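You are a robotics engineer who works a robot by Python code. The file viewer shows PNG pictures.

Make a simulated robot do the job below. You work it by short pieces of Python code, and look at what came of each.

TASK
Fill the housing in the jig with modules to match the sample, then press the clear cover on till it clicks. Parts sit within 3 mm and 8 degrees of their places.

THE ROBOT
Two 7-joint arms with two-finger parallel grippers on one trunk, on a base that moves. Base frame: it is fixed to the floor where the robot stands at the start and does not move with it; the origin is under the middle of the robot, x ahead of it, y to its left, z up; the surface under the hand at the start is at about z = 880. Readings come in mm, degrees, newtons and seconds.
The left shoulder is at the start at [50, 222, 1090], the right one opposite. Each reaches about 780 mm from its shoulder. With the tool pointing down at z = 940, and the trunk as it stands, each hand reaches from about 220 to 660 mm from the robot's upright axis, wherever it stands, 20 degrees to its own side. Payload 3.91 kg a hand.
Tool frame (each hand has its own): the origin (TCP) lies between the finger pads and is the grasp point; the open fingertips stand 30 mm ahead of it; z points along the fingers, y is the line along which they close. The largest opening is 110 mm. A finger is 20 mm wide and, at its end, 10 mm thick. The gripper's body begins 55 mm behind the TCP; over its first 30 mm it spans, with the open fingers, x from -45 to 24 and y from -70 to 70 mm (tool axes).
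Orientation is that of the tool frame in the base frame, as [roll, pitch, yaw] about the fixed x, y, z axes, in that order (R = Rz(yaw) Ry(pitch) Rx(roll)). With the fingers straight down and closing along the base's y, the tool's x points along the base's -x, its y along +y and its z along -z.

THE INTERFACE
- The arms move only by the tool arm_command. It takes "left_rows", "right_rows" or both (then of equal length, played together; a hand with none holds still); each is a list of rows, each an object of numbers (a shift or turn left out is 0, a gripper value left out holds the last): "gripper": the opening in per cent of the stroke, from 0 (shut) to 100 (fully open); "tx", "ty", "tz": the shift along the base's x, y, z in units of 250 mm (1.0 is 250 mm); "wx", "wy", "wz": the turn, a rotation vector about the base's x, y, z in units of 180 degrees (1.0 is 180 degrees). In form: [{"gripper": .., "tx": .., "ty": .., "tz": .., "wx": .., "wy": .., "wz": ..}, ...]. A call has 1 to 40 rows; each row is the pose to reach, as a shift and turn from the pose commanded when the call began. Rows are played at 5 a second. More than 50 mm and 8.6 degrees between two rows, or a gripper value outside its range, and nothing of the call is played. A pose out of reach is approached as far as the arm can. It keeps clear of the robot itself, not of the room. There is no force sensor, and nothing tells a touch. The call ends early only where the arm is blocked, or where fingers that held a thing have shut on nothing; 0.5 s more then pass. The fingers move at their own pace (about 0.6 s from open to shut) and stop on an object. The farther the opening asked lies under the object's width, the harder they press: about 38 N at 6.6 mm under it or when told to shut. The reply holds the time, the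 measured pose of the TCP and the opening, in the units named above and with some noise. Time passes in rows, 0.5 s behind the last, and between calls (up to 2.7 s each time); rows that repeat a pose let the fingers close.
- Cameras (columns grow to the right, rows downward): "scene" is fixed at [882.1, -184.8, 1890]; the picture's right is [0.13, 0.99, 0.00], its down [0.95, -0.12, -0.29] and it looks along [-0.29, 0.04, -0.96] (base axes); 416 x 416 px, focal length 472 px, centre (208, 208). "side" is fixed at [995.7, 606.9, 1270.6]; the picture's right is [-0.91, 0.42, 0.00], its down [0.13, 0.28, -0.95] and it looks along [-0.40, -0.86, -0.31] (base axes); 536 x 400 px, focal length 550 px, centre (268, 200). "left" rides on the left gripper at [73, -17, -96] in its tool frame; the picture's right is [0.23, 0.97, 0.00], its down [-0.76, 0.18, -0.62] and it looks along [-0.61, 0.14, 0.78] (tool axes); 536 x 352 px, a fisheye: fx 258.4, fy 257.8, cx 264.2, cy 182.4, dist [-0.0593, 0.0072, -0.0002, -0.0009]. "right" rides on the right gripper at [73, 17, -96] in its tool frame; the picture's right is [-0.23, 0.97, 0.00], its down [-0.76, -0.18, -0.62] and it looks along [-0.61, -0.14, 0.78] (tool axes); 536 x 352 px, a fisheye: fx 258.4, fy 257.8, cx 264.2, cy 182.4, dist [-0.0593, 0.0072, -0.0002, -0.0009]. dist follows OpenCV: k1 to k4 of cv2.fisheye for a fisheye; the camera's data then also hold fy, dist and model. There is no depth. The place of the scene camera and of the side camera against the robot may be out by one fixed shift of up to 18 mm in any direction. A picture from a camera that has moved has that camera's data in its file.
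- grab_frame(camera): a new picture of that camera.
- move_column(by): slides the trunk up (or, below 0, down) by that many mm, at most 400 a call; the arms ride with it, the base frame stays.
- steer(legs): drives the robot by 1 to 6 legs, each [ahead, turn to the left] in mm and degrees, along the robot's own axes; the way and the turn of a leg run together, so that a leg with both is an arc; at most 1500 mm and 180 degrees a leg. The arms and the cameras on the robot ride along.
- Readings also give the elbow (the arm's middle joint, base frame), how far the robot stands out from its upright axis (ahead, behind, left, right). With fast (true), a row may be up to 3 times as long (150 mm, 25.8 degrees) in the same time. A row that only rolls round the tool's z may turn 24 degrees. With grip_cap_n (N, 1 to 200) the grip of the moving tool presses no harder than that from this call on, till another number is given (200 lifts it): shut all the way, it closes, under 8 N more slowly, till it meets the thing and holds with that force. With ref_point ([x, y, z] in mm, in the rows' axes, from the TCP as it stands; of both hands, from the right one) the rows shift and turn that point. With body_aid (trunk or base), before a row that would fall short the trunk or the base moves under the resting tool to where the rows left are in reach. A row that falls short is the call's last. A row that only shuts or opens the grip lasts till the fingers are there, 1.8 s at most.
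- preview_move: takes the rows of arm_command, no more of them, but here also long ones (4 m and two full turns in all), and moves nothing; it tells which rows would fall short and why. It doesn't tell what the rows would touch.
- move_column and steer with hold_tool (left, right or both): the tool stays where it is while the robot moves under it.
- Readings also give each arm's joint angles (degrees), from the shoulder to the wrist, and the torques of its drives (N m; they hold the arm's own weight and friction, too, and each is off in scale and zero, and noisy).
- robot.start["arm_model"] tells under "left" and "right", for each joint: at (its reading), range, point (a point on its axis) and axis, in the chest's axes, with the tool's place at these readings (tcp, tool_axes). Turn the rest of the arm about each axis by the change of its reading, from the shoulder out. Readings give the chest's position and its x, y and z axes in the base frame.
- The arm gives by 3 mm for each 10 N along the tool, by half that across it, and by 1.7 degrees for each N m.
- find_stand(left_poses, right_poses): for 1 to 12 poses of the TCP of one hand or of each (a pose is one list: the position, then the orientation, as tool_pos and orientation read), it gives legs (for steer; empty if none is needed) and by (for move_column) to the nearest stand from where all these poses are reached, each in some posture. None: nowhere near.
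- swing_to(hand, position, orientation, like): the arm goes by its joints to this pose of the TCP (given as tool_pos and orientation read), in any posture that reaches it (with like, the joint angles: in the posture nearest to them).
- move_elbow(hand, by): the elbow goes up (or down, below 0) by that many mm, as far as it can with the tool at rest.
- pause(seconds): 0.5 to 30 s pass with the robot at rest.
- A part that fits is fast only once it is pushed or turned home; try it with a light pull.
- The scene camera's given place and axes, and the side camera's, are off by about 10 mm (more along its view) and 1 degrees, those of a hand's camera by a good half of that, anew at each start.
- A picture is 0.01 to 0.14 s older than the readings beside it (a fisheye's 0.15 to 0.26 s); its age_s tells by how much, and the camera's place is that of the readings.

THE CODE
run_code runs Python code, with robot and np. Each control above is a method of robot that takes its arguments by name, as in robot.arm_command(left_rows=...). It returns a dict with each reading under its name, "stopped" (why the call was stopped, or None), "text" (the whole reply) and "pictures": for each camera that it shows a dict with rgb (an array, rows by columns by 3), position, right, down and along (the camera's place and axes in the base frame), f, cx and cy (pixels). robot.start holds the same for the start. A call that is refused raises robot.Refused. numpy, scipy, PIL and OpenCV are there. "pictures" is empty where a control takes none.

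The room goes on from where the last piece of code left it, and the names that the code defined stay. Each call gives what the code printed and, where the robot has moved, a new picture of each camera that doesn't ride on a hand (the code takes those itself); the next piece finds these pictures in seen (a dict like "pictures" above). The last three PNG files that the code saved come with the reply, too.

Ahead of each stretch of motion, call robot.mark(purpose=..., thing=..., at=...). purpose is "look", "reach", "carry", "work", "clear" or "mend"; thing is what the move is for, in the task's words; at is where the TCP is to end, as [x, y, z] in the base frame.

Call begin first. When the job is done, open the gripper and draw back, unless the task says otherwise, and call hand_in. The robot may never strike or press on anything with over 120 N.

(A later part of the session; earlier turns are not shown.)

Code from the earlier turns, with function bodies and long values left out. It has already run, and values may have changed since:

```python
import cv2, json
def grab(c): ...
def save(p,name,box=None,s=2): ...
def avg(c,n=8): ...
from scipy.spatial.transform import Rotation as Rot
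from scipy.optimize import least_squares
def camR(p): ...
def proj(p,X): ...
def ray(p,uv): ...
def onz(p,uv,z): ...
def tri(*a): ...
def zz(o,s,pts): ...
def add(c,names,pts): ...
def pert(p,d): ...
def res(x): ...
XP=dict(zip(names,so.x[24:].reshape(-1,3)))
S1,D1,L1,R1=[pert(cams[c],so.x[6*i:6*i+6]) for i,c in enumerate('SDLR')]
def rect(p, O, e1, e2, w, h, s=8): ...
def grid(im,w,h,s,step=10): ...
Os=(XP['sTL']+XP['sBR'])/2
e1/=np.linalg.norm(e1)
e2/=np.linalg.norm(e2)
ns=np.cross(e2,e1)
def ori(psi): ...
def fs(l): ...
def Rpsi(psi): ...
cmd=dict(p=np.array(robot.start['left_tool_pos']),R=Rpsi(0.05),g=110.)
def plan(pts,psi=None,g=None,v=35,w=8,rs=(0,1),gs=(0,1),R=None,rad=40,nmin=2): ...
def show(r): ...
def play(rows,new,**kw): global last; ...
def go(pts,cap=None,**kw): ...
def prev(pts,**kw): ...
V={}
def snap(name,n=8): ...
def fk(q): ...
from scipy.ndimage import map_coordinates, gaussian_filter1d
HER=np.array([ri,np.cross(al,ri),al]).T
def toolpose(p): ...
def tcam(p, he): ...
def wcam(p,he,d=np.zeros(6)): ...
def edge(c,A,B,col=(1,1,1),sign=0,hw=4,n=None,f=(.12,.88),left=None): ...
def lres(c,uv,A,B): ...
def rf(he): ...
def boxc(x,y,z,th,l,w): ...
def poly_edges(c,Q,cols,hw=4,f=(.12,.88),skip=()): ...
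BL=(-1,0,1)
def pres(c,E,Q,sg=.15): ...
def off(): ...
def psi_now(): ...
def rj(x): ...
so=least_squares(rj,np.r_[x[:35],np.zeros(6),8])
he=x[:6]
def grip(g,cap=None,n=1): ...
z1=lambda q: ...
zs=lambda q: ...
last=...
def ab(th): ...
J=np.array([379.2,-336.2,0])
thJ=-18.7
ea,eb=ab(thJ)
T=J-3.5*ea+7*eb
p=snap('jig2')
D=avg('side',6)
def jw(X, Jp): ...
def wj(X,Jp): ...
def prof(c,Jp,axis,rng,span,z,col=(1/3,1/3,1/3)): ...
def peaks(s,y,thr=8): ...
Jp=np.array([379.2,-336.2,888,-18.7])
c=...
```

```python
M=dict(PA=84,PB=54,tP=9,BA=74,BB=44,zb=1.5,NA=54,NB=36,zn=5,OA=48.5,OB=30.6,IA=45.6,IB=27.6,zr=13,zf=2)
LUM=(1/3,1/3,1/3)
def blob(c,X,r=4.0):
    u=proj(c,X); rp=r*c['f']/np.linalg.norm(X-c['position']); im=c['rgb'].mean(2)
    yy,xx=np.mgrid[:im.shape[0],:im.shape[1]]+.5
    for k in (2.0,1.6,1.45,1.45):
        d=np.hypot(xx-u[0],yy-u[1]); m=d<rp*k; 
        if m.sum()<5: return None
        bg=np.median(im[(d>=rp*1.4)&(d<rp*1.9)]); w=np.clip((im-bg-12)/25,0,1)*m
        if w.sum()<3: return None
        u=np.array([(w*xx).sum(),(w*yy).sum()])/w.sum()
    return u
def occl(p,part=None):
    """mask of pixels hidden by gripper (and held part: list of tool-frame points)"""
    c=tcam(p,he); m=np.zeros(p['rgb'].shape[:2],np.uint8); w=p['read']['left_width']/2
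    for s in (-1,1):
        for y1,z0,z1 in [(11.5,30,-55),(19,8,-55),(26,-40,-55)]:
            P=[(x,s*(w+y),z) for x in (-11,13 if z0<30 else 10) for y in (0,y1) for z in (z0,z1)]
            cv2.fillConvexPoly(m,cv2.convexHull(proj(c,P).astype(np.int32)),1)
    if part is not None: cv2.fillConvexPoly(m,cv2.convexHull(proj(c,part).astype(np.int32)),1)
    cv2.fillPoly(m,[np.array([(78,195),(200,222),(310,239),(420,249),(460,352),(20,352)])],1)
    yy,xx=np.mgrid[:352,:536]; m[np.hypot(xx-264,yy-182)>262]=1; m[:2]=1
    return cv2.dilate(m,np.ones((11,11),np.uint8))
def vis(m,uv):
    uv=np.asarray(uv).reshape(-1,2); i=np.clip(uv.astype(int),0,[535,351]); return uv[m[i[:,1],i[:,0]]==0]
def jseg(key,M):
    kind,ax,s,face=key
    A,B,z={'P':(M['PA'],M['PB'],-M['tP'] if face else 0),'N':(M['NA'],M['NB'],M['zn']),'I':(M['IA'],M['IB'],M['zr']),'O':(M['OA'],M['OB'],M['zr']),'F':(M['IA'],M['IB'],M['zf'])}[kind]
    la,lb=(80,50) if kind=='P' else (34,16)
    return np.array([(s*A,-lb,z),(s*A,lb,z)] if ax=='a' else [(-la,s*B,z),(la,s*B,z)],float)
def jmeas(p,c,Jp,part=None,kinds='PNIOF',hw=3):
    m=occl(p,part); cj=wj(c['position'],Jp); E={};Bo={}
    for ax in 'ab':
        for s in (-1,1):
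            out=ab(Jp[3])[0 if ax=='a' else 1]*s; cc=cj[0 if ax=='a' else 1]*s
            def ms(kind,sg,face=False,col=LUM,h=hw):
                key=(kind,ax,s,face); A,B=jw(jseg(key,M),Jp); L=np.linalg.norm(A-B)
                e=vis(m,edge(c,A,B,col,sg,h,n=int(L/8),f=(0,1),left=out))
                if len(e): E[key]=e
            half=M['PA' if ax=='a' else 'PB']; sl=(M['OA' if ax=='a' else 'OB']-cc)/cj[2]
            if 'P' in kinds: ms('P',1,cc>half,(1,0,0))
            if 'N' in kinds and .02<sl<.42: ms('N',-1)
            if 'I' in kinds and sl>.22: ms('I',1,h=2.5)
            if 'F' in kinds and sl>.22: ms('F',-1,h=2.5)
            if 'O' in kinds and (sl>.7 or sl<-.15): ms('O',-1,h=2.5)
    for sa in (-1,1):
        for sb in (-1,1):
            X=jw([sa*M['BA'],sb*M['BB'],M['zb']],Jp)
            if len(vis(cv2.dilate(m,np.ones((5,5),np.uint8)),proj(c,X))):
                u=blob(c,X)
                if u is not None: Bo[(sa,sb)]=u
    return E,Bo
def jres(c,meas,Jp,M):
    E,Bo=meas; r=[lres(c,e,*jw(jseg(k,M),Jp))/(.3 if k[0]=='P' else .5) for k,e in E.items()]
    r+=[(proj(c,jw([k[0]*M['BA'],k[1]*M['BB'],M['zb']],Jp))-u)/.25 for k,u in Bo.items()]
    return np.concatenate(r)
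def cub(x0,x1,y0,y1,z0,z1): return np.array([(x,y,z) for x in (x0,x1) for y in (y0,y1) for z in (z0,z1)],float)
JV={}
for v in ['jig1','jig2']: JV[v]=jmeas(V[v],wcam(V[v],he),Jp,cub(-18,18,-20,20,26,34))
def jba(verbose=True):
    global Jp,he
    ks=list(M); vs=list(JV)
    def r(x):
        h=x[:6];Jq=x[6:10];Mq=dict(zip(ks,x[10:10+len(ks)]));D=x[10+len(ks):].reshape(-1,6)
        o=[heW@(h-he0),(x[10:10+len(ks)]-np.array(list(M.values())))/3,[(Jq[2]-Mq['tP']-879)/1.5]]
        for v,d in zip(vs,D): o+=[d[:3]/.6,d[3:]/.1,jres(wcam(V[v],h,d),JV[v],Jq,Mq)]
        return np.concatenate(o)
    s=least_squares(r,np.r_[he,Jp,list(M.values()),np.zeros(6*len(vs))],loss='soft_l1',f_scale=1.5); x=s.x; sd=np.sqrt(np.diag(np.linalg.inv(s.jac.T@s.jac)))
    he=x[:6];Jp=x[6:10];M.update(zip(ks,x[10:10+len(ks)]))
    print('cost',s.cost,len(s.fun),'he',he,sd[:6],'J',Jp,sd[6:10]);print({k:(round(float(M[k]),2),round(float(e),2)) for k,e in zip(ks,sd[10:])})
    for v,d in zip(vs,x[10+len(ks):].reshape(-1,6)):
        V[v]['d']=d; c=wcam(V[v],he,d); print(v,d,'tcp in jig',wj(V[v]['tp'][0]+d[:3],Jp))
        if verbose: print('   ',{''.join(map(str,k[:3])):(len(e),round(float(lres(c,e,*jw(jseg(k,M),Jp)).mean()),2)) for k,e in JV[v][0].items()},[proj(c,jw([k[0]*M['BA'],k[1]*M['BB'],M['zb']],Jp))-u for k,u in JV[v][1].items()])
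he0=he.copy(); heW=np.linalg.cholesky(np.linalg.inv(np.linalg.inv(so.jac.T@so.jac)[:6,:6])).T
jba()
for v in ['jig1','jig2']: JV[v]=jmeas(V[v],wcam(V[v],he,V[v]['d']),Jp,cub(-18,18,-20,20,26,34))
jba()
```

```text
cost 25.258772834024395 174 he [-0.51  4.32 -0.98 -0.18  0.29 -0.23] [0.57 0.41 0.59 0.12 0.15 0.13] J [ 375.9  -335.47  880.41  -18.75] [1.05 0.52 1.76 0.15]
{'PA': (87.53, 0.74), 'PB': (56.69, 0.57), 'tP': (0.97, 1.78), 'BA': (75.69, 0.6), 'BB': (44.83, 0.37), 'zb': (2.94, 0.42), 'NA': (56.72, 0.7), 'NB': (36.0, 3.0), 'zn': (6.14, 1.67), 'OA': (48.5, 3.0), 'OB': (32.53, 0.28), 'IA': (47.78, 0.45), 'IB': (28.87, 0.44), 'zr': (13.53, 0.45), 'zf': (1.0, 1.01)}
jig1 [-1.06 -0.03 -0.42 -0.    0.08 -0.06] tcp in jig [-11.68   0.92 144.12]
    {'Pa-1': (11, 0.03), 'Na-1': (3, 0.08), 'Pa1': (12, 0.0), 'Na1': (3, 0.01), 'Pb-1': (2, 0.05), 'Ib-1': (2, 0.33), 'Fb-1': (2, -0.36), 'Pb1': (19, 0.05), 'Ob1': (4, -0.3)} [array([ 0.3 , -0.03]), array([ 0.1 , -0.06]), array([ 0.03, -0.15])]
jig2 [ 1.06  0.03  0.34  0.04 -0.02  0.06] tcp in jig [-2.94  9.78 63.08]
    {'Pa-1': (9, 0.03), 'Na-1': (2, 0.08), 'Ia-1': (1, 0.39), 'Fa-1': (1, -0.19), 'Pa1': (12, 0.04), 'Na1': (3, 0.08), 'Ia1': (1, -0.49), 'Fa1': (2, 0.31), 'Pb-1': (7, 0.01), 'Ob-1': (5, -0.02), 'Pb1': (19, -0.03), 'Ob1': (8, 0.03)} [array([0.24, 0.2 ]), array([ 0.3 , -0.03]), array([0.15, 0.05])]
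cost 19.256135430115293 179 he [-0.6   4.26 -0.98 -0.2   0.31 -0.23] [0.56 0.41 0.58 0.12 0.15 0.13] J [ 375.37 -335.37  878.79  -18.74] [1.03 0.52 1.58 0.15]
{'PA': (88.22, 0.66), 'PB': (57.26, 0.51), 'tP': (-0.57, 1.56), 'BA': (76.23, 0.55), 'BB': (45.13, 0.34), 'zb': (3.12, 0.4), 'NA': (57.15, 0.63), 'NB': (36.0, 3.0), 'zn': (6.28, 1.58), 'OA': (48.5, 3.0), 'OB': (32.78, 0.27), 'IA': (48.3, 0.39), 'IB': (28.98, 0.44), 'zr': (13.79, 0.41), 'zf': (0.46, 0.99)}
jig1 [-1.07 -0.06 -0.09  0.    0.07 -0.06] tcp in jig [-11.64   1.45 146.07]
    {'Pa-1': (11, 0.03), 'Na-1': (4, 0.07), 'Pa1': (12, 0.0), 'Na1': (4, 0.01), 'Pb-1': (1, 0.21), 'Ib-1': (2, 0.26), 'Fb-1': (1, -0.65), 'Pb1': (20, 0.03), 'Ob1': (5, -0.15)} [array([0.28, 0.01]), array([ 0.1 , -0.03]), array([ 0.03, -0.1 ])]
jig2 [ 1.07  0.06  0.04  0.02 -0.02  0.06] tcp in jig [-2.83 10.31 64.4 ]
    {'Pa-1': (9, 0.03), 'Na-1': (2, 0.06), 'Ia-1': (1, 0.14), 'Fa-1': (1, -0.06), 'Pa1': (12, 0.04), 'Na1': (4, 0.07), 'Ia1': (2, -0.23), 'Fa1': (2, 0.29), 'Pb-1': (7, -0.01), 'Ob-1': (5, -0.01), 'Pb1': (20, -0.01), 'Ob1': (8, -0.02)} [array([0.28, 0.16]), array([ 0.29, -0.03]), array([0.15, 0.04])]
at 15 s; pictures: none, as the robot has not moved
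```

```python
he=he0.copy()
M=dict(PA=84,PB=54,tP=9,BA=74,BB=44,zb=1.5,NA=54,NB=36,zn=5,OA=48.5,OB=30.6,IA=45.6,IB=27.6,zr=13,zf=2)
Jp=np.array([379.2,-336.2,888,-18.7])
for nm,c in [('S',S1),('R',R1)]:
    B=np.array([onz(c,blob(c,XP[k]),890) for k in ['b1','b2','b3','b4']]); print(nm,np.linalg.norm(B-np.roll(B,-1,0),axis=1))
    Js=np.r_[B.mean(0)[:2],888,-18.7]
    print(peaks(*prof(c,Js,'a',(-95,95),(-30,30),0,(1,0,0)),10),peaks(*prof(c,Js,'b',(-65,65),(56,66),0,(1,0,0)),10))
c=wcam(V['jig1'],he)
A,B=onz(c,[(2,150),(490,230)],879)
for col in [(1,0,0),(0,1,0),(0,0,1)]:
    print(col,[peaks(*prof(wcam(V[v],he),Jp,'a',rg,(10,30),0,col),6) for v in ['jig1','jig2'] for rg in [(-92,-78),(78,92)]])
e=np.concatenate([edge(c,*onz(c,[u0,u1],879),(0,0,1),1,4,n=5,left=(-1,0,0)) for u0,u1 in [((4,150),(55,162)),((212,190),(285,203)),((350,213),(490,229))]])
d=ray(c,e);n_=np.linalg.svd(d)[2][2];print(e[:,0],d@n_*258)
for k in V:
    r=V[k]['read'];a,b,_=fk(r['left_joint angles']);Cc=np.array(r['chest axes']).T;p=V[k]
    print(k,'fk',Cc@a+r['chest position'],'read',r['left_tool_pos'],'cam',p['position']-camR(p)@HER.T@np.array([73,-17,-96]),'cmd',p['cmd']['p'])
```

```text
S [148.02  87.91 147.7   87.18]
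[(-85.65, -20), (-58.55, 36), (-53.95, -19), (44.7, -12), (48.7, 25), (53.25, -36), (85.8, 18)] [(-54.9, -17), (53.5, -15), (57.55, 20)]
R [147.66  88.37 148.01  87.88]
[(-85.8, -20), (-56.85, 45), (-49.2, -29), (-46.15, 29), (44.5, -14), (47.9, 17), (51.7, 11), (55.3, -30), (84.85, 16)] [(-55.05, -23), (-52.55, 21), (55.55, 21)]
(1, 0, 0) [[(-85.0, -20)], [(84.75, 15)], [(-83.7, -30)], [(82.6, 25)]]
(0, 1, 0) [[(-85.1, -14)], [(82.45, -7), (84.85, 10)], [(-83.75, -22)], [(80.85, -8), (82.65, 17)]]
(0, 0, 1) [[(-85.25, -7), (-82.85, 7)], [(82.7, -10)], [(-83.8, -13)], [(81.0, -12), (82.7, 9)]]
[ 11.76  18.45  25.75  33.73  42.5  226.25 237.49 248.75 259.97 271.07 394.39 421.42 443.22 460.84 475.18] [-0.49 -0.42 -0.31 -0.18 -0.17  0.37  0.69  0.65  0.37 -0.01 -0.13 -0.16 -0.37 -0.52 -0.51]
start fk [ 455.97   47.85 1131.64] read [456.5, 48.0, 1129.2] cam [ 456.08   47.43 1130.78] cmd [ 456.5   48.  1129.2]
bat1 fk [477.11  32.45 955.11] read [476.1, 32.6, 954.1] cam [475.36  32.31 956.6 ] cmd [477.  33. 955.]
bat2 fk [477.3   37.63 914.69] read [475.6, 38.1, 913.0] cam [476.71  38.13 914.3 ] cmd [477.9  37.7 913.4]
bat3 fk [476.91  37.62 914.05] read [475.7, 38.3, 912.9] cam [476.76  38.22 914.08] cmd [477.9  37.7 913.4]
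bat4 fk [ 393.39   33.9  1025.65] read [393.4, 34.8, 1025.5] cam [ 393.61   34.75 1027.29] cmd [ 395.   36. 1025.]
jig1 fk [ 373.73 -347.25 1025.73] read [375.4, -347.0, 1025.8] cam [ 373.03 -346.71 1026.31] cmd [ 375.4 -347.  1025.8]
jig2 fk [ 383.47 -342.32  944.16] read [383.9, -341.3, 944.4] cam [ 382.68 -341.66  944.1 ] cmd [ 384.71 -341.76  944.  ]
at 15 s; pictures: none, as the robot has not moved
```

```python
M=dict(PA=85.5,PB=55.5,tP=9,BA=73.9,BB=43.85,zb=1.5,NA=55,NB=37,zn=5,OA=49.5,OB=31.5,IA=46.5,IB=28.2,zr=13,zf=2)
Jp=np.array([378.2,-336.2,886,-18.7])
def jseg(key,M):
    kind,ax,s,face=key
    A,B,z={'P':(M['PA'],M['PB'],-M['tP'] if face else -1),'N':(M['NA'],M['NB'],M['zn']),'I':(M['IA'],M['IB'],M['zr']),'O':(M['OA'],M['OB'],M['zr']),'F':(M['IA'],M['IB'],M['zf'])}[kind]
    la,lb=(80,50) if kind=='P' else (34,16)
    return np.array([(s*A,-lb,z),(s*A,lb,z)] if ax=='a' else [(-la,s*B,z),(la,s*B,z)],float)
M0=dict(M)
def jba(verbose=True):
    global Jp,he
    ks=list(M); vs=list(JV)
    sg=np.array([dict(BA=.25,BB=.3,tP=1).get(k,3) for k in ks])
    def r(x):
        h=x[:6];Jq=x[6:10];Mq=dict(zip(ks,x[10:10+len(ks)]));D=x[10+len(ks):].reshape(-1,6)
        o=[heW@(h-he0),(x[10:10+len(ks)]-np.array(list(M0.values())))/sg]
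        for v,d in zip(vs,D): o+=[d[:3]/(2.5 if v=='jig1' else .9),d[3:]/(.2 if v=='jig1' else .12),jres(wcam(V[v],h,d),JV[v],Jq,Mq)]
        return np.concatenate(o)
    s=least_squares(r,np.r_[he,Jp,list(M.values()),np.ravel([V[v].get('d',np.zeros(6)) for v in vs])],loss='soft_l1',f_scale=2.5); x=s.x; sd=np.sqrt(np.diag(np.linalg.inv(s.jac.T@s.jac)))
    he=x[:6];Jp=x[6:10];M.update(zip(ks,x[10:10+len(ks)]))
    print('cost',s.cost,len(s.fun),'he',he,sd[:6],'J',Jp,sd[6:10]);print({k:(round(float(M[k]),2),round(float(e),2)) for k,e in zip(ks,sd[10:])})
    for v,d in zip(vs,x[10+len(ks):].reshape(-1,6)):
        V[v]['d']=d; c=wcam(V[v],he,d); print(v,d,'tcp in jig',wj(V[v]['tp'][0]+d[:3],Jp))
        if verbose: print('   ',{''.join(map(str,k[:3])):(len(e),round(float(lres(c,e,*jw(jseg(k,M),Jp)).mean()),2)) for k,e in JV[v][0].items()},[proj(c,jw([k[0]*M['BA'],k[1]*M['BB'],M['zb']],Jp))-u for k,u in JV[v][1].items()])
jba()
# battery in the hand
for v in ['bat3','jig2']:
    c=tcam(V[v],he); Q=boxc(0,0,25.7,0,35.2,40.45)
    print(v,[onz(c,edge(c,Q[i],Q[(i+1)%4],BL,1,3,left=-(Q[i]+Q[(i+1)%4])*[1,1,0]),25.7).mean(0) for i in range(4)])
print(prof(D1,np.r_[0,0,0,0],'a',(0,1),(0,1),0)[0][:1])
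Osm=Os+ns*11.6-e2*12.2
a=rect(S1,Osm,e1,e2,110,74,10);b=rect(D1,Osm,e1,e2,110,74,10)
save(np.vstack([grid(a,110,74,10,5),grid(b,110,74,10,5)]),'a.png',s=1)
```

```text
cost 25.321055516373946 178 he [-0.62  4.18 -1.01 -0.22  0.33 -0.24] [0.54 0.41 0.59 0.13 0.14 0.13] J [ 376.79 -335.95  885.73  -18.77] [0.97 0.87 1.23 0.17]
{'PA': (85.17, 0.31), 'PB': (54.8, 0.24), 'tP': (7.18, 1.2), 'BA': (73.96, 0.23), 'BB': (43.8, 0.17), 'zb': (1.12, 0.36), 'NA': (55.17, 0.51), 'NB': (37.0, 3.0), 'zn': (5.09, 1.53), 'OA': (49.5, 3.0), 'OB': (31.8, 0.16), 'IA': (46.88, 0.25), 'IB': (28.28, 0.38), 'zr': (11.41, 0.33), 'zf': (-1.23, 0.91)}
jig1 [-1.84  0.31 -2.68 -0.01  0.17 -0.11] tcp in jig [-11.45  -0.92 136.55]
    {'Pa-1': (11, 0.01), 'Na-1': (4, 0.03), 'Pa1': (12, 0.02), 'Na1': (4, -0.01), 'Pb-1': (1, -0.08), 'Ib-1': (2, 0.25), 'Fb-1': (1, -0.55), 'Pb1': (20, 0.09), 'Ob1': (5, -0.41)} [array([ 0.47, -0.25]), array([ 0.06, -0.11]), array([-0.05, -0.32])]
jig2 [ 0.23 -0.04  0.32  0.03  0.01  0.04] tcp in jig [-3.11  8.02 57.75]
    {'Pa-1': (9, 0.04), 'Na-1': (2, 0.03), 'Ia-1': (1, 0.26), 'Fa-1': (1, -0.09), 'Pa1': (12, 0.03), 'Na1': (4, 0.04), 'Ia1': (2, -0.26), 'Fa1': (2, 0.37), 'Pb-1': (7, 0.03), 'Ob-1': (5, -0.02), 'Pb1': (20, -0.06), 'Ob1': (8, 0.14)} [array([0.08, 0.27]), array([0.32, 0.03]), array([0.19, 0.19])]
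bat3 [array([ 0.03, 20.06, 25.7 ]), array([-17.73,   0.01,  25.7 ]), array([  0.  , -20.14,  25.7 ]), array([17.84, -0.01, 25.7 ])]
jig2 [array([ 0.02, 20.09, 25.7 ]), array([-18.24,   0.03,  25.7 ]), array([  0.  , -20.04,  25.7 ]), array([ 17.72, -13.18,  25.7 ])]
[0.]
at 15 s; pictures: a.png
```

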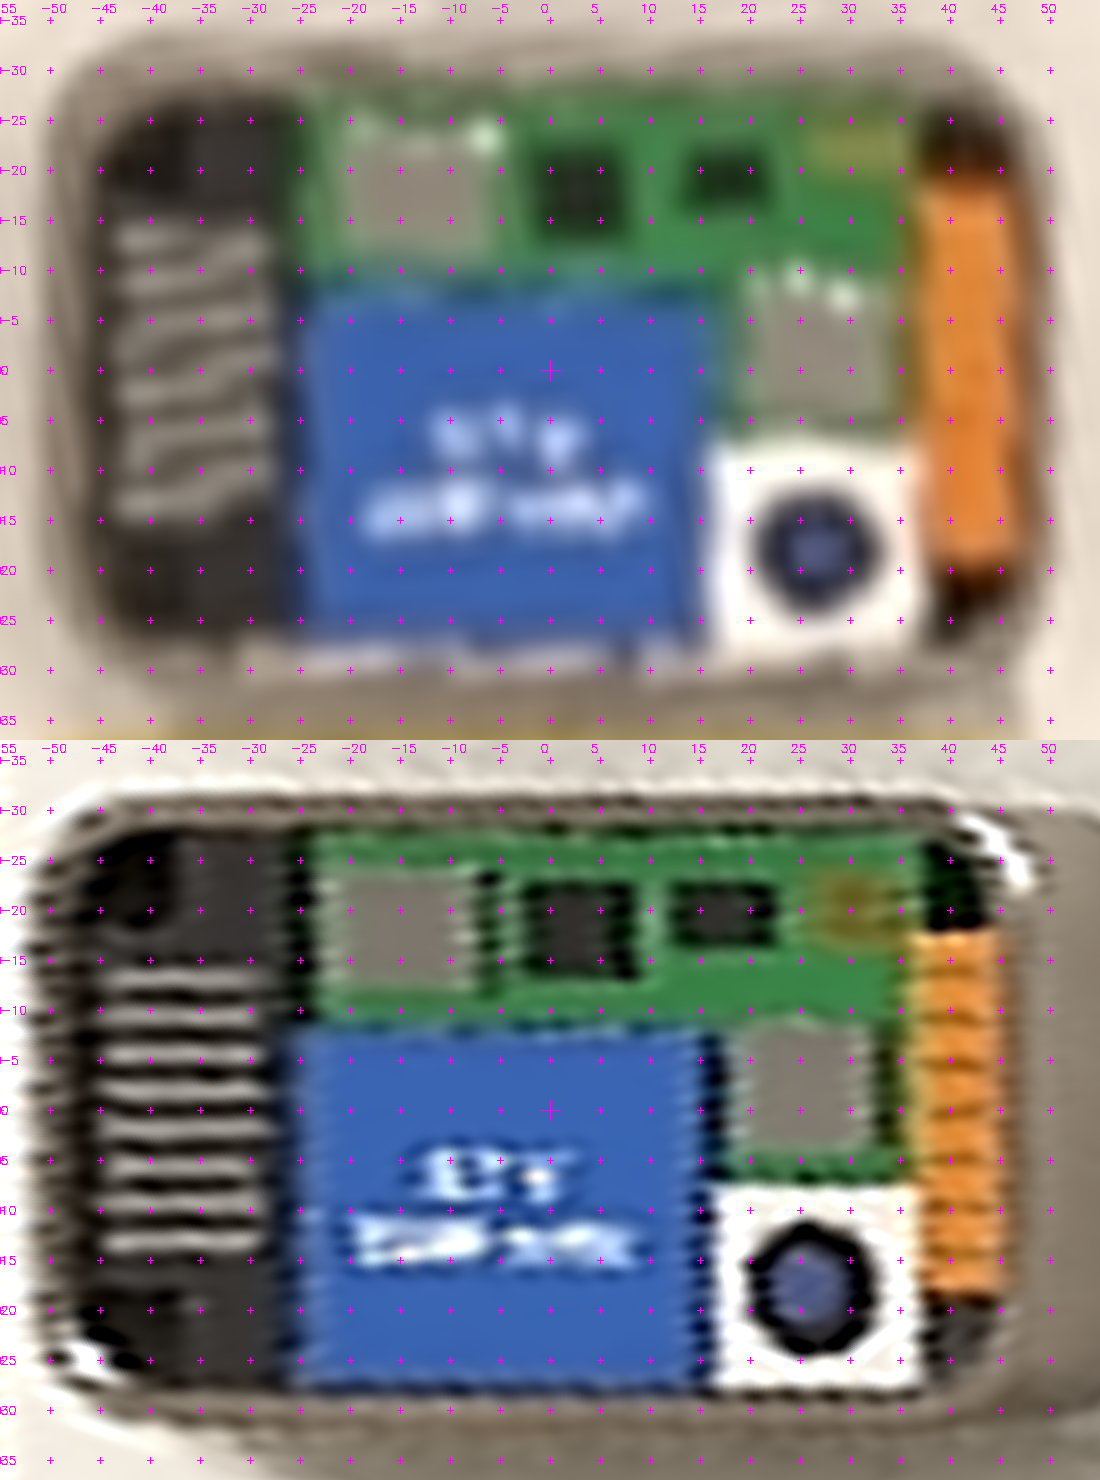

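```python
def jloc(name,part=None,kinds='PNIOF',add=True):
    p=V[name]; d=np.zeros(6)
    for it in range(2):
        ms=jmeas(p,wcam(p,he,d),Jp,part,kinds if it else 'P',hw=3 if it else 6)
        s=least_squares(lambda d:np.r_[d[:3]/1.0,d[3:]/.12,jres(wcam(p,he,d),ms,Jp,M)],d,loss='soft_l1',f_scale=2); d=s.x
    p['d']=d
    if add: JV[name]=ms
    t,Rt=p['tp']; Rt=Rot.from_rotvec(np.radians(d[3:])).as_matrix()@Rt
    ps=np.degrees(np.arctan2(-Rt[1,0],-Rt[0,0]))-Jp[3]
    tj=wj(t+d[:3],Jp); print(name,'cost %.1f/%d'%(s.cost,len(s.fun)),'d',d,'TCP in jig',tj,'psi rel %.2f'%ps,'| true-cmd',tj-wj(p['cmd']['p'],Jp))
    return tj,ps
def jd(a,b,z):
    ea,eb=ab(Jp[3]); return cmd['p']+a*ea+b*eb+np.array([0,0,z])
def jview(name,fn,z=None,w=116,h=84,s=10):
    p=V[name]; ea,eb=ab(Jp[3]); save(grid(rect(wcam(p,he,p.get('d',np.zeros(6))),jw([0,0,M['zr'] if z is None else z],Jp),ea,eb,w,h,s),w,h,s,5),fn,s=1)
BATC=cub(-18,18,-20,20,26,34)
go([jd(-.5,0,-16),jd(-.5,1,-20)],v=8,rad=2)
snap('jig3'); jloc('jig3',BATC); jview('jig3','a.png'); jba()
```

```text
t 16.4 stopped None pos [385.2, -343.5, 925.1] ori [-180.0, -0.1, -18.9] w 39.3 | pos-cmd [-0.29 -0.95  1.1 ]
  q [122.8, 16.0, -123.3, 104.6, -61.8, 62.8, 112.1] tau [10.25, 0.35, 2.62, -1.78, -0.22, 0.15, -0.11] elbow [543.6, -136.3, 1238.8] base [141.1, -31.8, -58.4] chest [139.1, -27.8, 1090.3]
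cam in tool [ 71.66 -16.55 -97.18] [ 22.7   97.39   0.06 -75.94  17.74 -62.6  -60.97  14.16  77.99]
jig3 cost 32.1/83 d [-0.53  0.92 -2.45  0.09 -0.04  0.02] TCP in jig [-3.99  8.53 36.6 ] psi rel 179.89 | true-cmd [-0.53 -1.84 -1.67]
cost 46.27667806379186 261 he [-0.57  4.49 -1.09 -0.12  0.33 -0.2 ] [0.48 0.38 0.59 0.11 0.12 0.13] J [ 377.22 -336.35  887.15  -18.81] [0.76 0.66 1.12 0.15]
{'PA': (85.08, 0.3), 'PB': (54.75, 0.24), 'tP': (6.71, 1.22), 'BA': (73.9, 0.22), 'BB': (43.86, 0.16), 'zb': (1.16, 0.29), 'NA': (55.05, 0.49), 'NB': (37.0, 3.0), 'zn': (5.3, 1.42), 'OA': (49.5, 3.0), 'OB': (31.77, 0.14), 'IA': (46.58, 0.21), 'IB': (28.22, 0.23), 'zr': (11.42, 0.27), 'zf': (0.17, 0.42)}
jig1 [-1.55 -0.22 -1.55 -0.03  0.18 -0.12] tcp in jig [-11.62  -1.01 136.25]
    {'Pa-1': (11, 0.01), 'Na-1': (4, 0.07), 'Pa1': (12, 0.01), 'Na1': (4, 0.01), 'Pb-1': (1, -0.14), 'Ib-1': (2, 0.2), 'Fb-1': (1, -0.07), 'Pb1': (20, 0.1), 'Ob1': (5, -0.42)} [array([ 0.52, -0.34]), array([ 0.03, -0.07]), array([-0.07, -0.45])]
jig2 [ 0.49 -0.47  1.52  0.    0.02  0.03] tcp in jig [-3.18  7.86 57.52]
    {'Pa-1': (9, 0.02), 'Na-1': (2, 0.03), 'Ia-1': (1, 0.66), 'Fa-1': (1, -0.37), 'Pa1': (12, 0.03), 'Na1': (4, 0.11), 'Ia1': (2, -0.55), 'Fa1': (2, 0.55), 'Pb-1': (7, 0.02), 'Ob-1': (5, -0.03), 'Pb1': (20, -0.02), 'Ob1': (8, 0.09)} [array([0.19, 0.13]), array([0.27, 0.06]), array([ 0.13, -0.02])]
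jig3 [-0.29  0.5  -1.2   0.07 -0.04  0.01] tcp in jig [-4.06  8.35 36.43]
    {'Pa-1': (9, 0.1), 'Fa-1': (1, -0.42), 'Pa1': (12, 0.06), 'Na1': (3, -0.06), 'Ia1': (1, -0.82), 'Fa1': (1, 0.7), 'Pb-1': (7, 0.04), 'Ib-1': (4, 0.19), 'Fb-1': (4, -0.26), 'Ob-1': (6, 0.0), 'Pb1': (20, -0.03), 'Ob1': (3, 0.09)} [array([0.25, 0.27]), array([ 0.68, -0.2 ]), array([0.06, 0.28])]
at 16 s; pictures: scene, side, a.png
```

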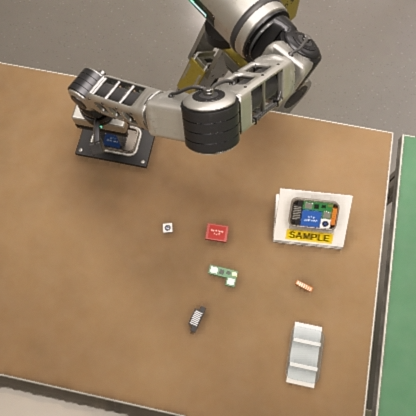

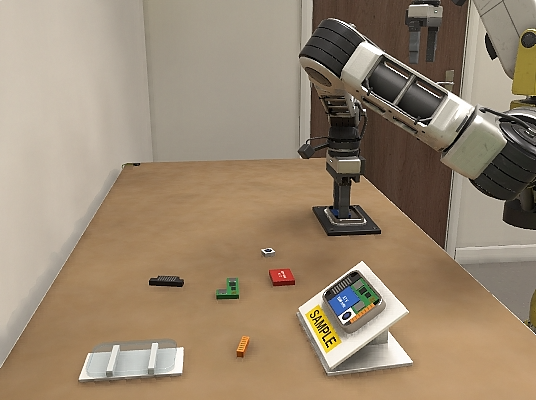

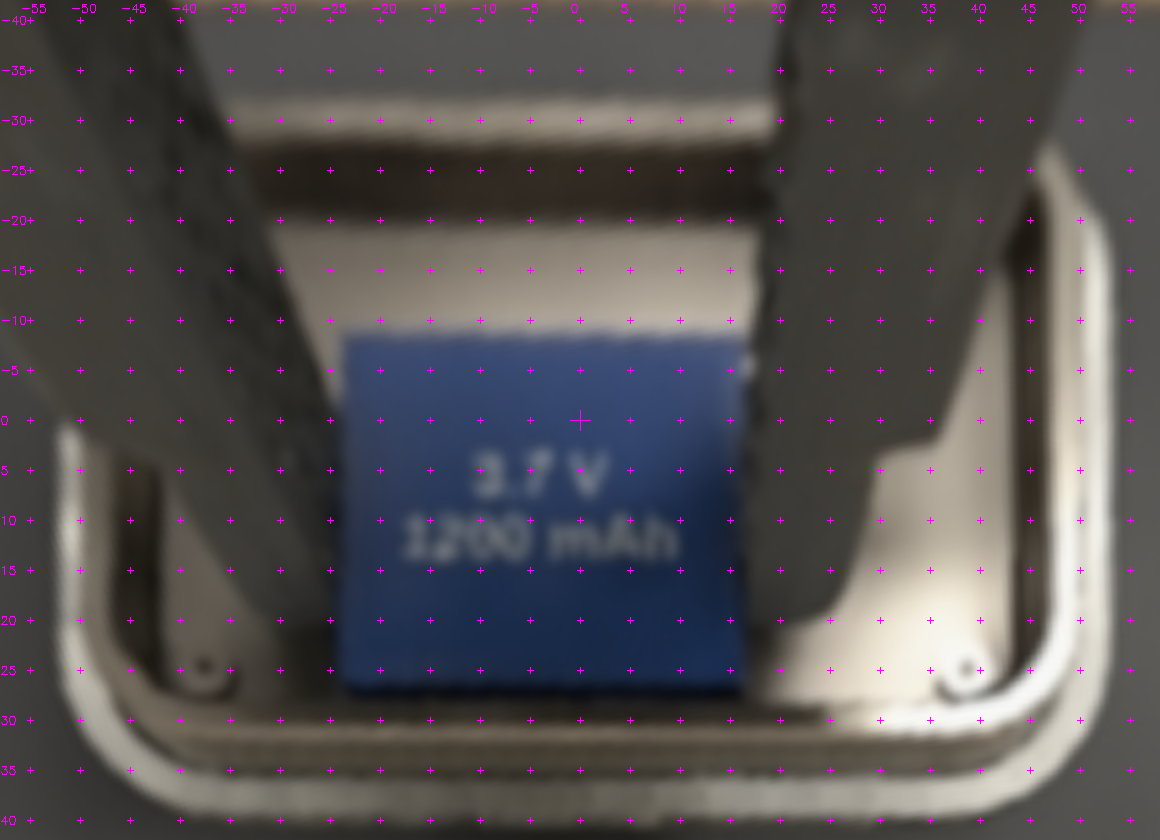

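```python
ps=[grab('left') for _ in range(6)]
print([q['age_s'] for q in ps],[float(np.abs(q['rgb']-V['jig3']['rgb']).mean().round(2)) for q in ps],ps[0]['position'],V['jig3']['position'])
snap('jig3b'); jloc('jig3b',BATC,add=False)
print(np.abs(V['jig3b']['rgb']-V['jig3']['rgb']).mean())
print(robot.grab_frame(camera='left').keys())
# did the picture at bat2 lag?  compare the still background of bat2 and bat3
a=V['bat2']['rgb'][60:200,20:150].mean(2).astype(np.float32);b=V['bat3']['rgb'][60:200,20:150].mean(2).astype(np.float32)
print(cv2.findTransformECC(a,b,np.eye(2,3,dtype=np.float32),cv2.MOTION_TRANSLATION))
```

```text
[0.205, 0.205, 0.205, 0.205, 0.205, 0.205] [1.65, 3.48, 3.88, 4.73, 3.55, 2.89] [ 458.2 -351.  1022.4] [ 458.2 -351.  1022.4]
cam in tool [ 71.66 -16.55 -97.18] [ 22.7   97.39   0.06 -75.94  17.74 -62.6  -60.97  14.16  77.99]
jig3b cost 16.1/80 d [-0.3   0.52 -1.21  0.06 -0.05  0.01] TCP in jig [-4.05  8.33 36.42] psi rel 179.92 | true-cmd [-0.84 -1.5  -0.44]
1.503379763116237
dict_keys(['stopped', 'text', 'taken', 'pictures'])
(0.993726855187342, array([[ 1.  ,  0.  , -0.84],
       [ 0.  ,  1.  ,  0.12]], dtype=float32))
at 16 s; pictures: none, as the robot has not moved
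```

```python
def go(pts,cap=None,tail=1,**kw):
    rows,new=plan(pts,**kw)
    return play(rows+[rows[-1]]*tail,new,**({} if cap is None else dict(grip_cap_n=cap)))
go([jd(.3,2.5,.8)],v=2)
snap('jig4'); jloc('jig4',BATC); jview('jig4','a.png')
c=wcam(V['jig4'],he,V['jig4']['d'])
print(peaks(*prof(c,Jp,'b',(-40,45),(-17,-12),M['zr']),5))
print(peaks(*prof(c,Jp,'b',(-40,45),(-17,10),M['zr'],(0,0,1)),5))
print(peaks(*prof(c,Jp,'a',(-60,60),(18,24),M['zr'],BL),5))
```

```text
t 17.2 stopped None pos [385.4, -343.7, 925.6] ori [179.9, 0.0, -18.9] w 39.3 | pos-cmd [-2.56 -0.62  0.8 ]
  q [122.8, 16.3, -123.3, 104.6, -61.9, 62.8, 111.9] tau [10.96, 0.92, 2.15, -1.43, -0.11, 0.44, 0.03] elbow [540.8, -136.9, 1236.1] base [141.1, -31.9, -58.4] chest [139.1, -28.0, 1090.2]
cam in tool [ 73.48 -17.69 -97.23] [ 22.7   97.39  -0.06 -76.17  17.71 -62.32 -60.68  14.19  78.21]
jig4 cost 19.0/80 d [-0.56 -0.06 -1.63  0.08  0.03 -0.08] TCP in jig [-4.25  9.62 36.39] psi rel 179.83 | true-cmd [-1.35 -2.71 -1.26]
[(-31.75, 22), (-28.05, -34), (-19.3, 27), (-13.9, 5), (-7.45, -27), (10.75, 16), (13.55, 7), (15.2, -25), (26.85, -9), (28.3, 10), (30.45, 31), (32.1, -24), (36.15, 12), (40.5, -24), (43.6, 5)]
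[(-31.7, 18), (-27.85, -31), (-19.25, 28), (-14.0, 5), (-9.9, 5), (-7.4, -19), (8.85, -8), (11.0, 6), (15.05, -13), (27.25, -18), (30.5, 33), (32.1, -23), (36.1, 18), (40.5, -23), (43.9, 5)]
[(-24.55, 17), (15.9, -19), (42.95, 5), (46.65, 5), (49.15, -5)]
at 17 s; pictures: scene, side, a.png
```

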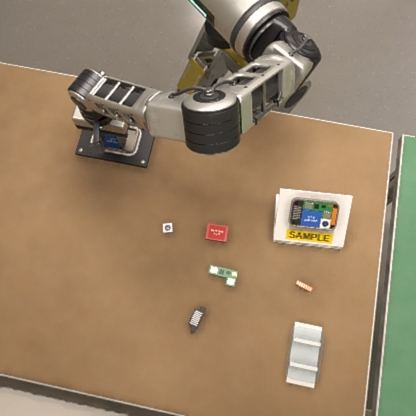

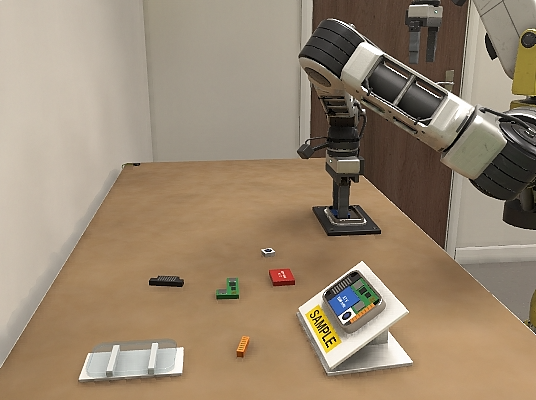

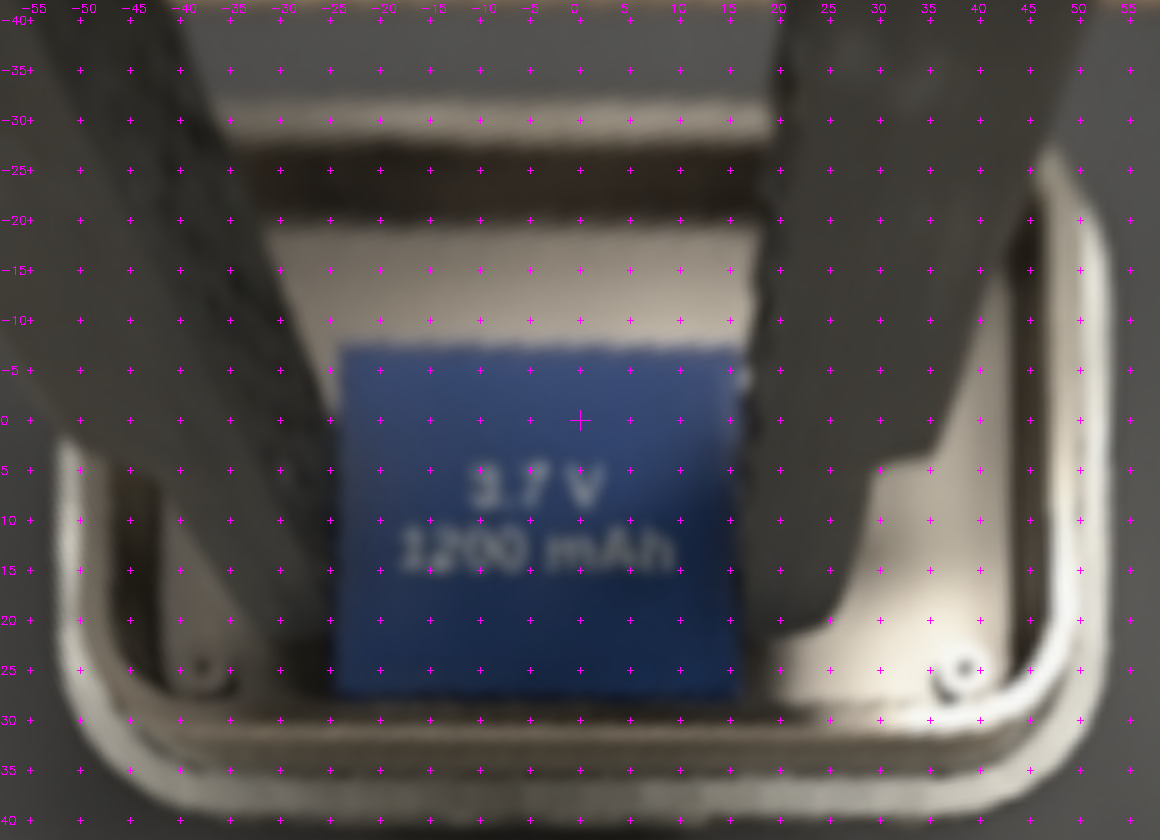

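```python
go([jd(.2,1.3,.7)],v=2)
snap('jig5'); jloc('jig5',BATC); jview('jig5','a.png')
c=wcam(V['jig5'],he,V['jig5']['d'])
print(peaks(*prof(c,Jp,'b',(-40,45),(-17,10),M['zr'],(0,0,1)),5))
print(peaks(*prof(c,Jp,'b',(20,45),(-17,10),M['zr'],(1,0,0)),3))
print(peaks(*prof(c,Jp,'a',(-60,60),(18,24),M['zr'],BL),5))
```

```text
t 18.1 stopped None pos [386.3, -344.3, 925.2] ori [-180.0, 0.0, -18.8] w 39.3 | pos-cmd [-2.95 -0.99 -0.3 ]
  q [122.8, 16.4, -123.4, 104.6, -61.8, 62.9, 111.7] tau [12.5, 0.61, 3.3, -2.51, -0.29, 0.54, -0.12] elbow [547.8, -132.6, 1235.1] base [141.1, -31.8, -58.4] chest [139.1, -28.1, 1090.2]
cam in tool [ 72.68 -17.98 -96.8 ] [ 22.68  97.4   -0.04 -76.07  17.69 -62.45 -60.82  14.19  78.1 ]
jig5 cost 27.4/78 d [ 0.47  0.67 -0.94  0.1   0.01 -0.13] TCP in jig [-3.36 10.92 36.53] psi rel 179.88 | true-cmd [-0.66 -2.71 -1.82]
[(-31.4, 17), (-27.55, -30), (-18.8, 28), (-13.85, 5), (-6.2, -19), (10.05, -8), (12.2, 6), (16.25, -14), (28.85, -10), (30.9, 31), (32.45, -22), (34.9, -6), (36.2, 15), (40.65, -26), (44.25, 5)]
[(28.65, 14), (30.85, 38), (32.5, -25), (34.9, -9), (36.25, 13), (40.65, -30), (44.2, 5)]
[(-23.6, 16), (16.75, -18), (43.0, 5), (47.3, 5), (49.3, -6)]
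at 18 s; pictures: scene, side, a.png
```

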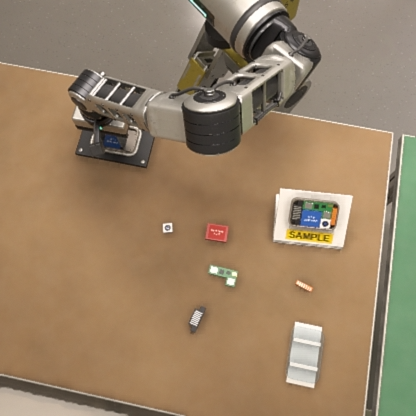

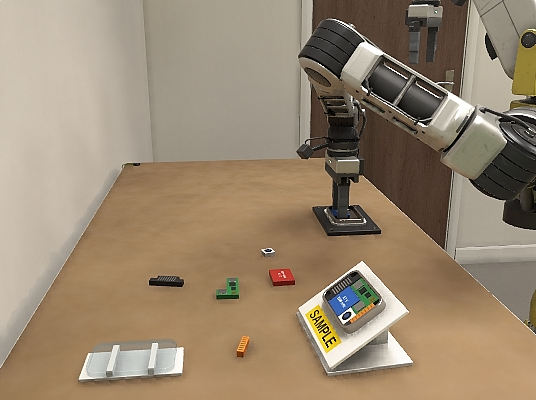

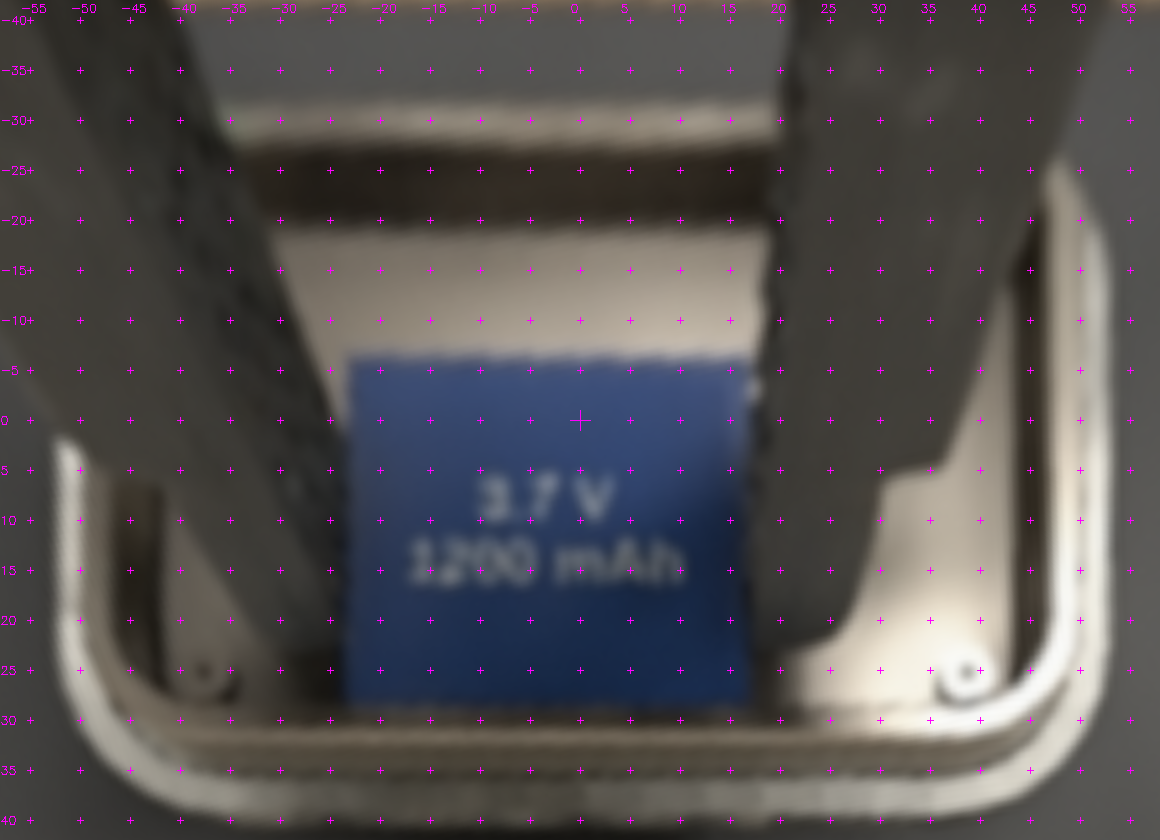

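```python
robot.mark(purpose='clear',thing='blue battery module',at=[387,-344,960])
grip(48)
snap('jig6'); jloc('jig6',None,add=False); jview('jig6','a.png')
def cpsi(): 
    Rm=cmd['R'].as_matrix(); return (np.degrees(np.arctan2(-Rm[1,0],-Rm[0,0]))+90)%360-90
print(cpsi())
kw=dict(psi=61.6-cpsi(),g=70,rs=(.06,.95),gs=(.1,.6),v=40)
pts=[jd(0,0,60),[808,-198.5,985],[808,-198.5,945]]
prev(pts,**kw)
robot.mark(purpose='reach',thing='speaker module',at=[808,-198.5,914])
go(pts,**kw)
p=snap('spk1'); save(p,'b.png')
save(grid(rect(wcam(p,he),[808,-198.5,887],*ab(-28.4),70,80,10),70,80,10,5),'c.png',s=1)
```

```text
t 18.7 stopped None pos [387.1, -343.7, 923.5] ori [-180.0, 0.2, -18.8] w 48.3 | pos-cmd [-2.15 -0.39 -2.  ]
  q [122.7, 16.5, -123.4, 104.5, -61.9, 62.9, 111.6] tau [12.28, 0.22, 3.86, -2.08, 0.07, 0.13, -0.03] elbow [545.1, -134.1, 1236.1] base [141.2, -31.8, -58.4] chest [139.3, -28.1, 1090.2]
cam in tool [ 72.22 -17.1  -99.35] [ 22.7   97.39   0.01 -76.19  17.76 -62.28 -60.66  14.13  78.24]
jig6 cost 31.0/82 d [ 0.9   0.52 -1.46  0.01 -0.11 -0.1 ] TCP in jig [-2.95 11.81 35.52] psi rel 179.92 | true-cmd [-0.25 -1.82 -2.84]
161.30000000000004
17 every row is in reach
t 22.4 stopped None pos [806.3, -198.4, 944.5] ori [179.7, -0.4, -118.1] w 70.4 | pos-cmd [-1.7  0.1 -0.5]
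  q [114.6, 60.2, -121.4, 65.4, -74.7, 86.4, -58.0] tau [12.61, -3.95, 4.48, -0.4, 0.0, -0.04, 0.02] elbow [649.3, 43.5, 1147.7] base [141.2, -31.8, -58.4] chest [139.4, -28.1, 1090.1]
cam in tool [ 71.55 -16.02 -97.09] [ 22.52  97.43   0.22 -76.11  17.73 -62.39 -60.83  13.89  78.15]
at 22 s; pictures: scene, side, a.png, b.png, c.png
```

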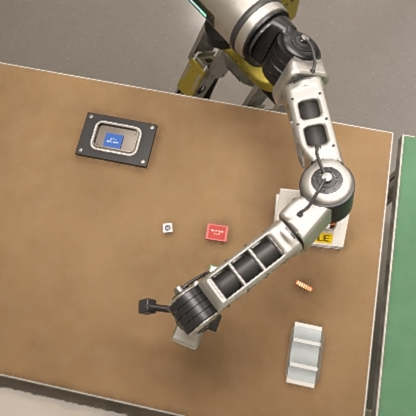

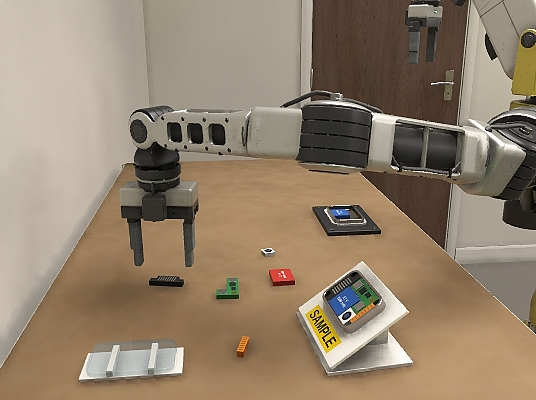

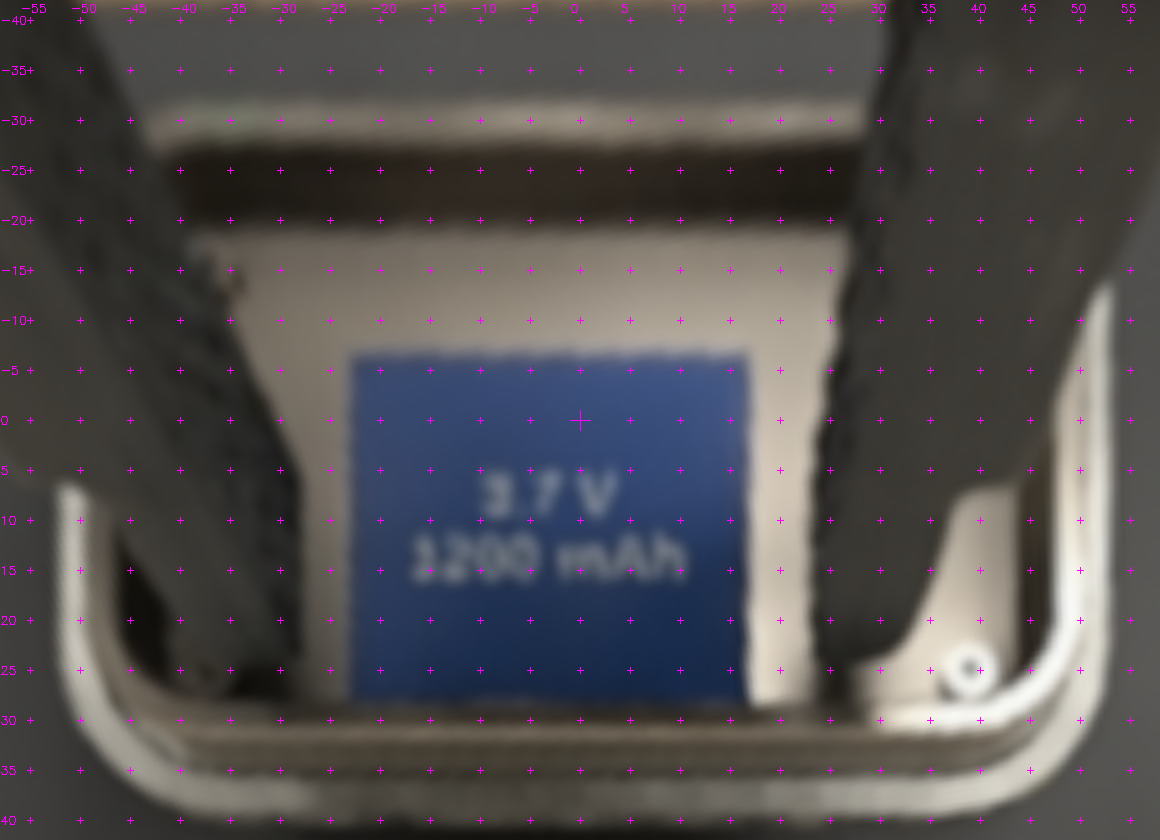

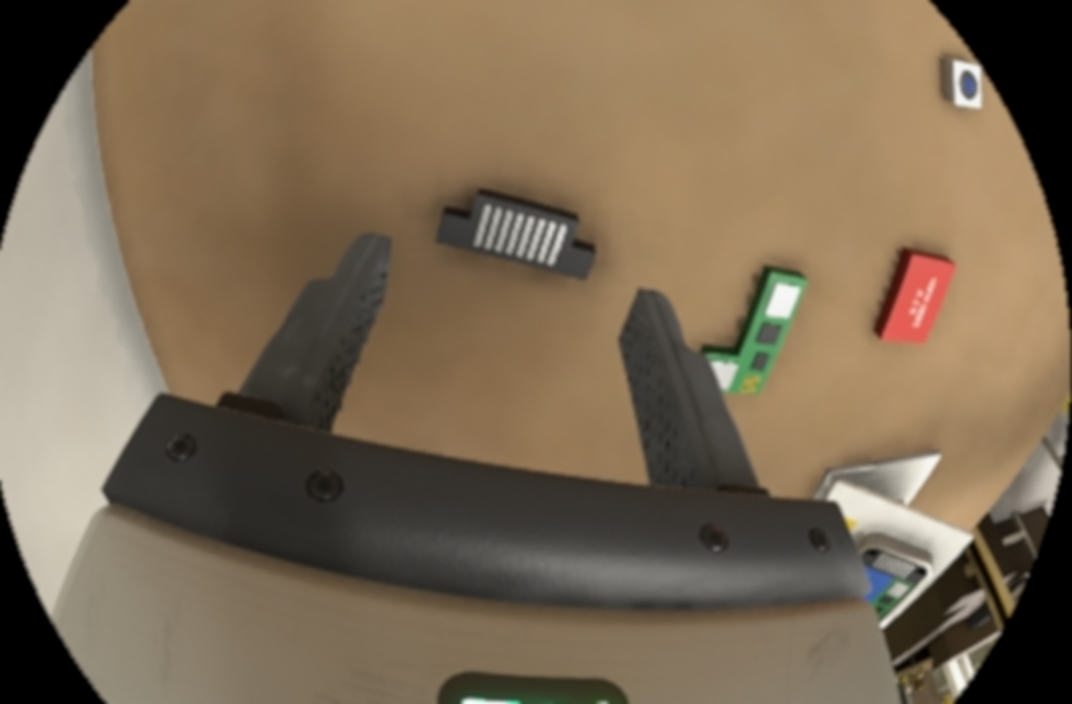

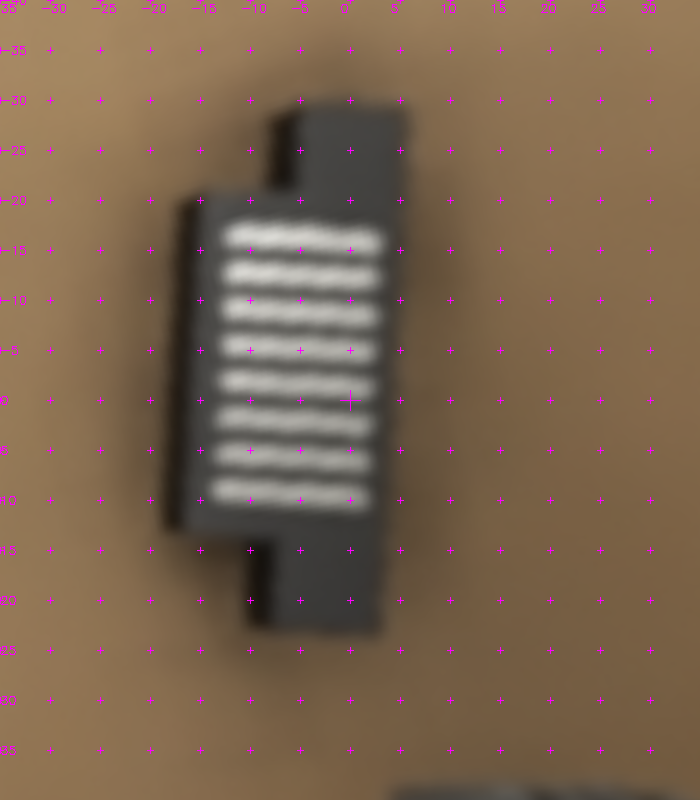

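```python
def place(ab_pts,x,y,z,th):
    P=np.array(ab_pts,float); return jw(np.c_[P,np.zeros(len(P))],[x,y,z,th])
def spk(L,W,Lp,Wp):   # bar centred; protrusion to -a; CCW seen from above
    return [(W/2,L/2),(W/2,-L/2),(-W/2,-L/2),(-W/2,-Lp/2),(-W/2-Wp,-Lp/2),(-W/2-Wp,Lp/2),(-W/2,Lp/2),(-W/2,L/2)]
def sil(c,Q,i,t=8):
    A,B=Q[i],Q[(i+1)%len(Q)]; inw=np.cross([0,0,1],B-A); inw/=np.linalg.norm(inw)
    dz=np.array([0,0,t if (c['position']-A)@inw<0 else 0]); return A-dz,B-dz,inw
def fitpoly(c,shape,x0,z,col,dims,free=True,mask=None,hw=3,t=8,skip=(),freez=False):
    x=np.r_[x0,dims,z]; nd=len(dims)
    for it in range(2):
        Q=place(shape(*x[3:-1]),x[0],x[1],x[-1],x[2]); E=[]
        for i in range(len(Q)):
            A,B,inw=sil(c,Q,i,t); e=edge(c,A,B,col,1,hw,f=(.2,.8),left=inw)
            if mask is not None: e=vis(mask,e)
            E.append(e if i not in skip else e[:0])
        def r(y):
            Q=place(shape(*y[3:-1]),y[0],y[1],y[-1],y[2])
            return np.concatenate([lres(c,e,*sil(c,Q,i,t)[:2]) for i,e in enumerate(E) if len(e)]+[(y[3:-1]-dims)*(.05 if free else 50),[(y[-1]-z)*(.02 if freez else 50)]])
        s=least_squares(r,x,loss='soft_l1',f_scale=.3); x=s.x
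    print('fit',x,'rms %.2f'%np.std(s.fun),[len(e) for e in E]); return x
c=wcam(V['spk1'],he); print(V['spk1']['tp'][0])
c0=jw([-1,-3.2,0],[808,-198.5,887,-28.4])
xs=fitpoly(c,spk,[c0[0],c0[1],-31.8],887,(-1,0,0),[53.3,11,34.5,9])
def pcb(L,W,La,Lb):  # bar centred (L along a); leg at +a end, toward +b
    return [(L/2,W/2+Lb),(L/2,-W/2),(-L/2,-W/2),(-L/2,W/2),(L/2-La,W/2),(L/2-La,W/2+Lb)]
def bx(La,Lb): return [(La/2,Lb/2),(La/2,-Lb/2),(-La/2,-Lb/2),(-La/2,Lb/2)]
save(grid(rect(c,[680,-135,887],*ab(-19),100,170,6),100,170,6,10),'a.png',s=1)
D=avg('side',6); save(D,'b.png',(120,225,210,300),12)
```

```text
[ 806.48 -197.32  944.03]
fit [ 805.04 -197.61  -31.46   53.41   10.97   34.62    9.32  887.  ] rms 0.07 [11, 2, 2, 1, 7, 1, 2, 2]
at 22 s; pictures: a.png, b.png
```

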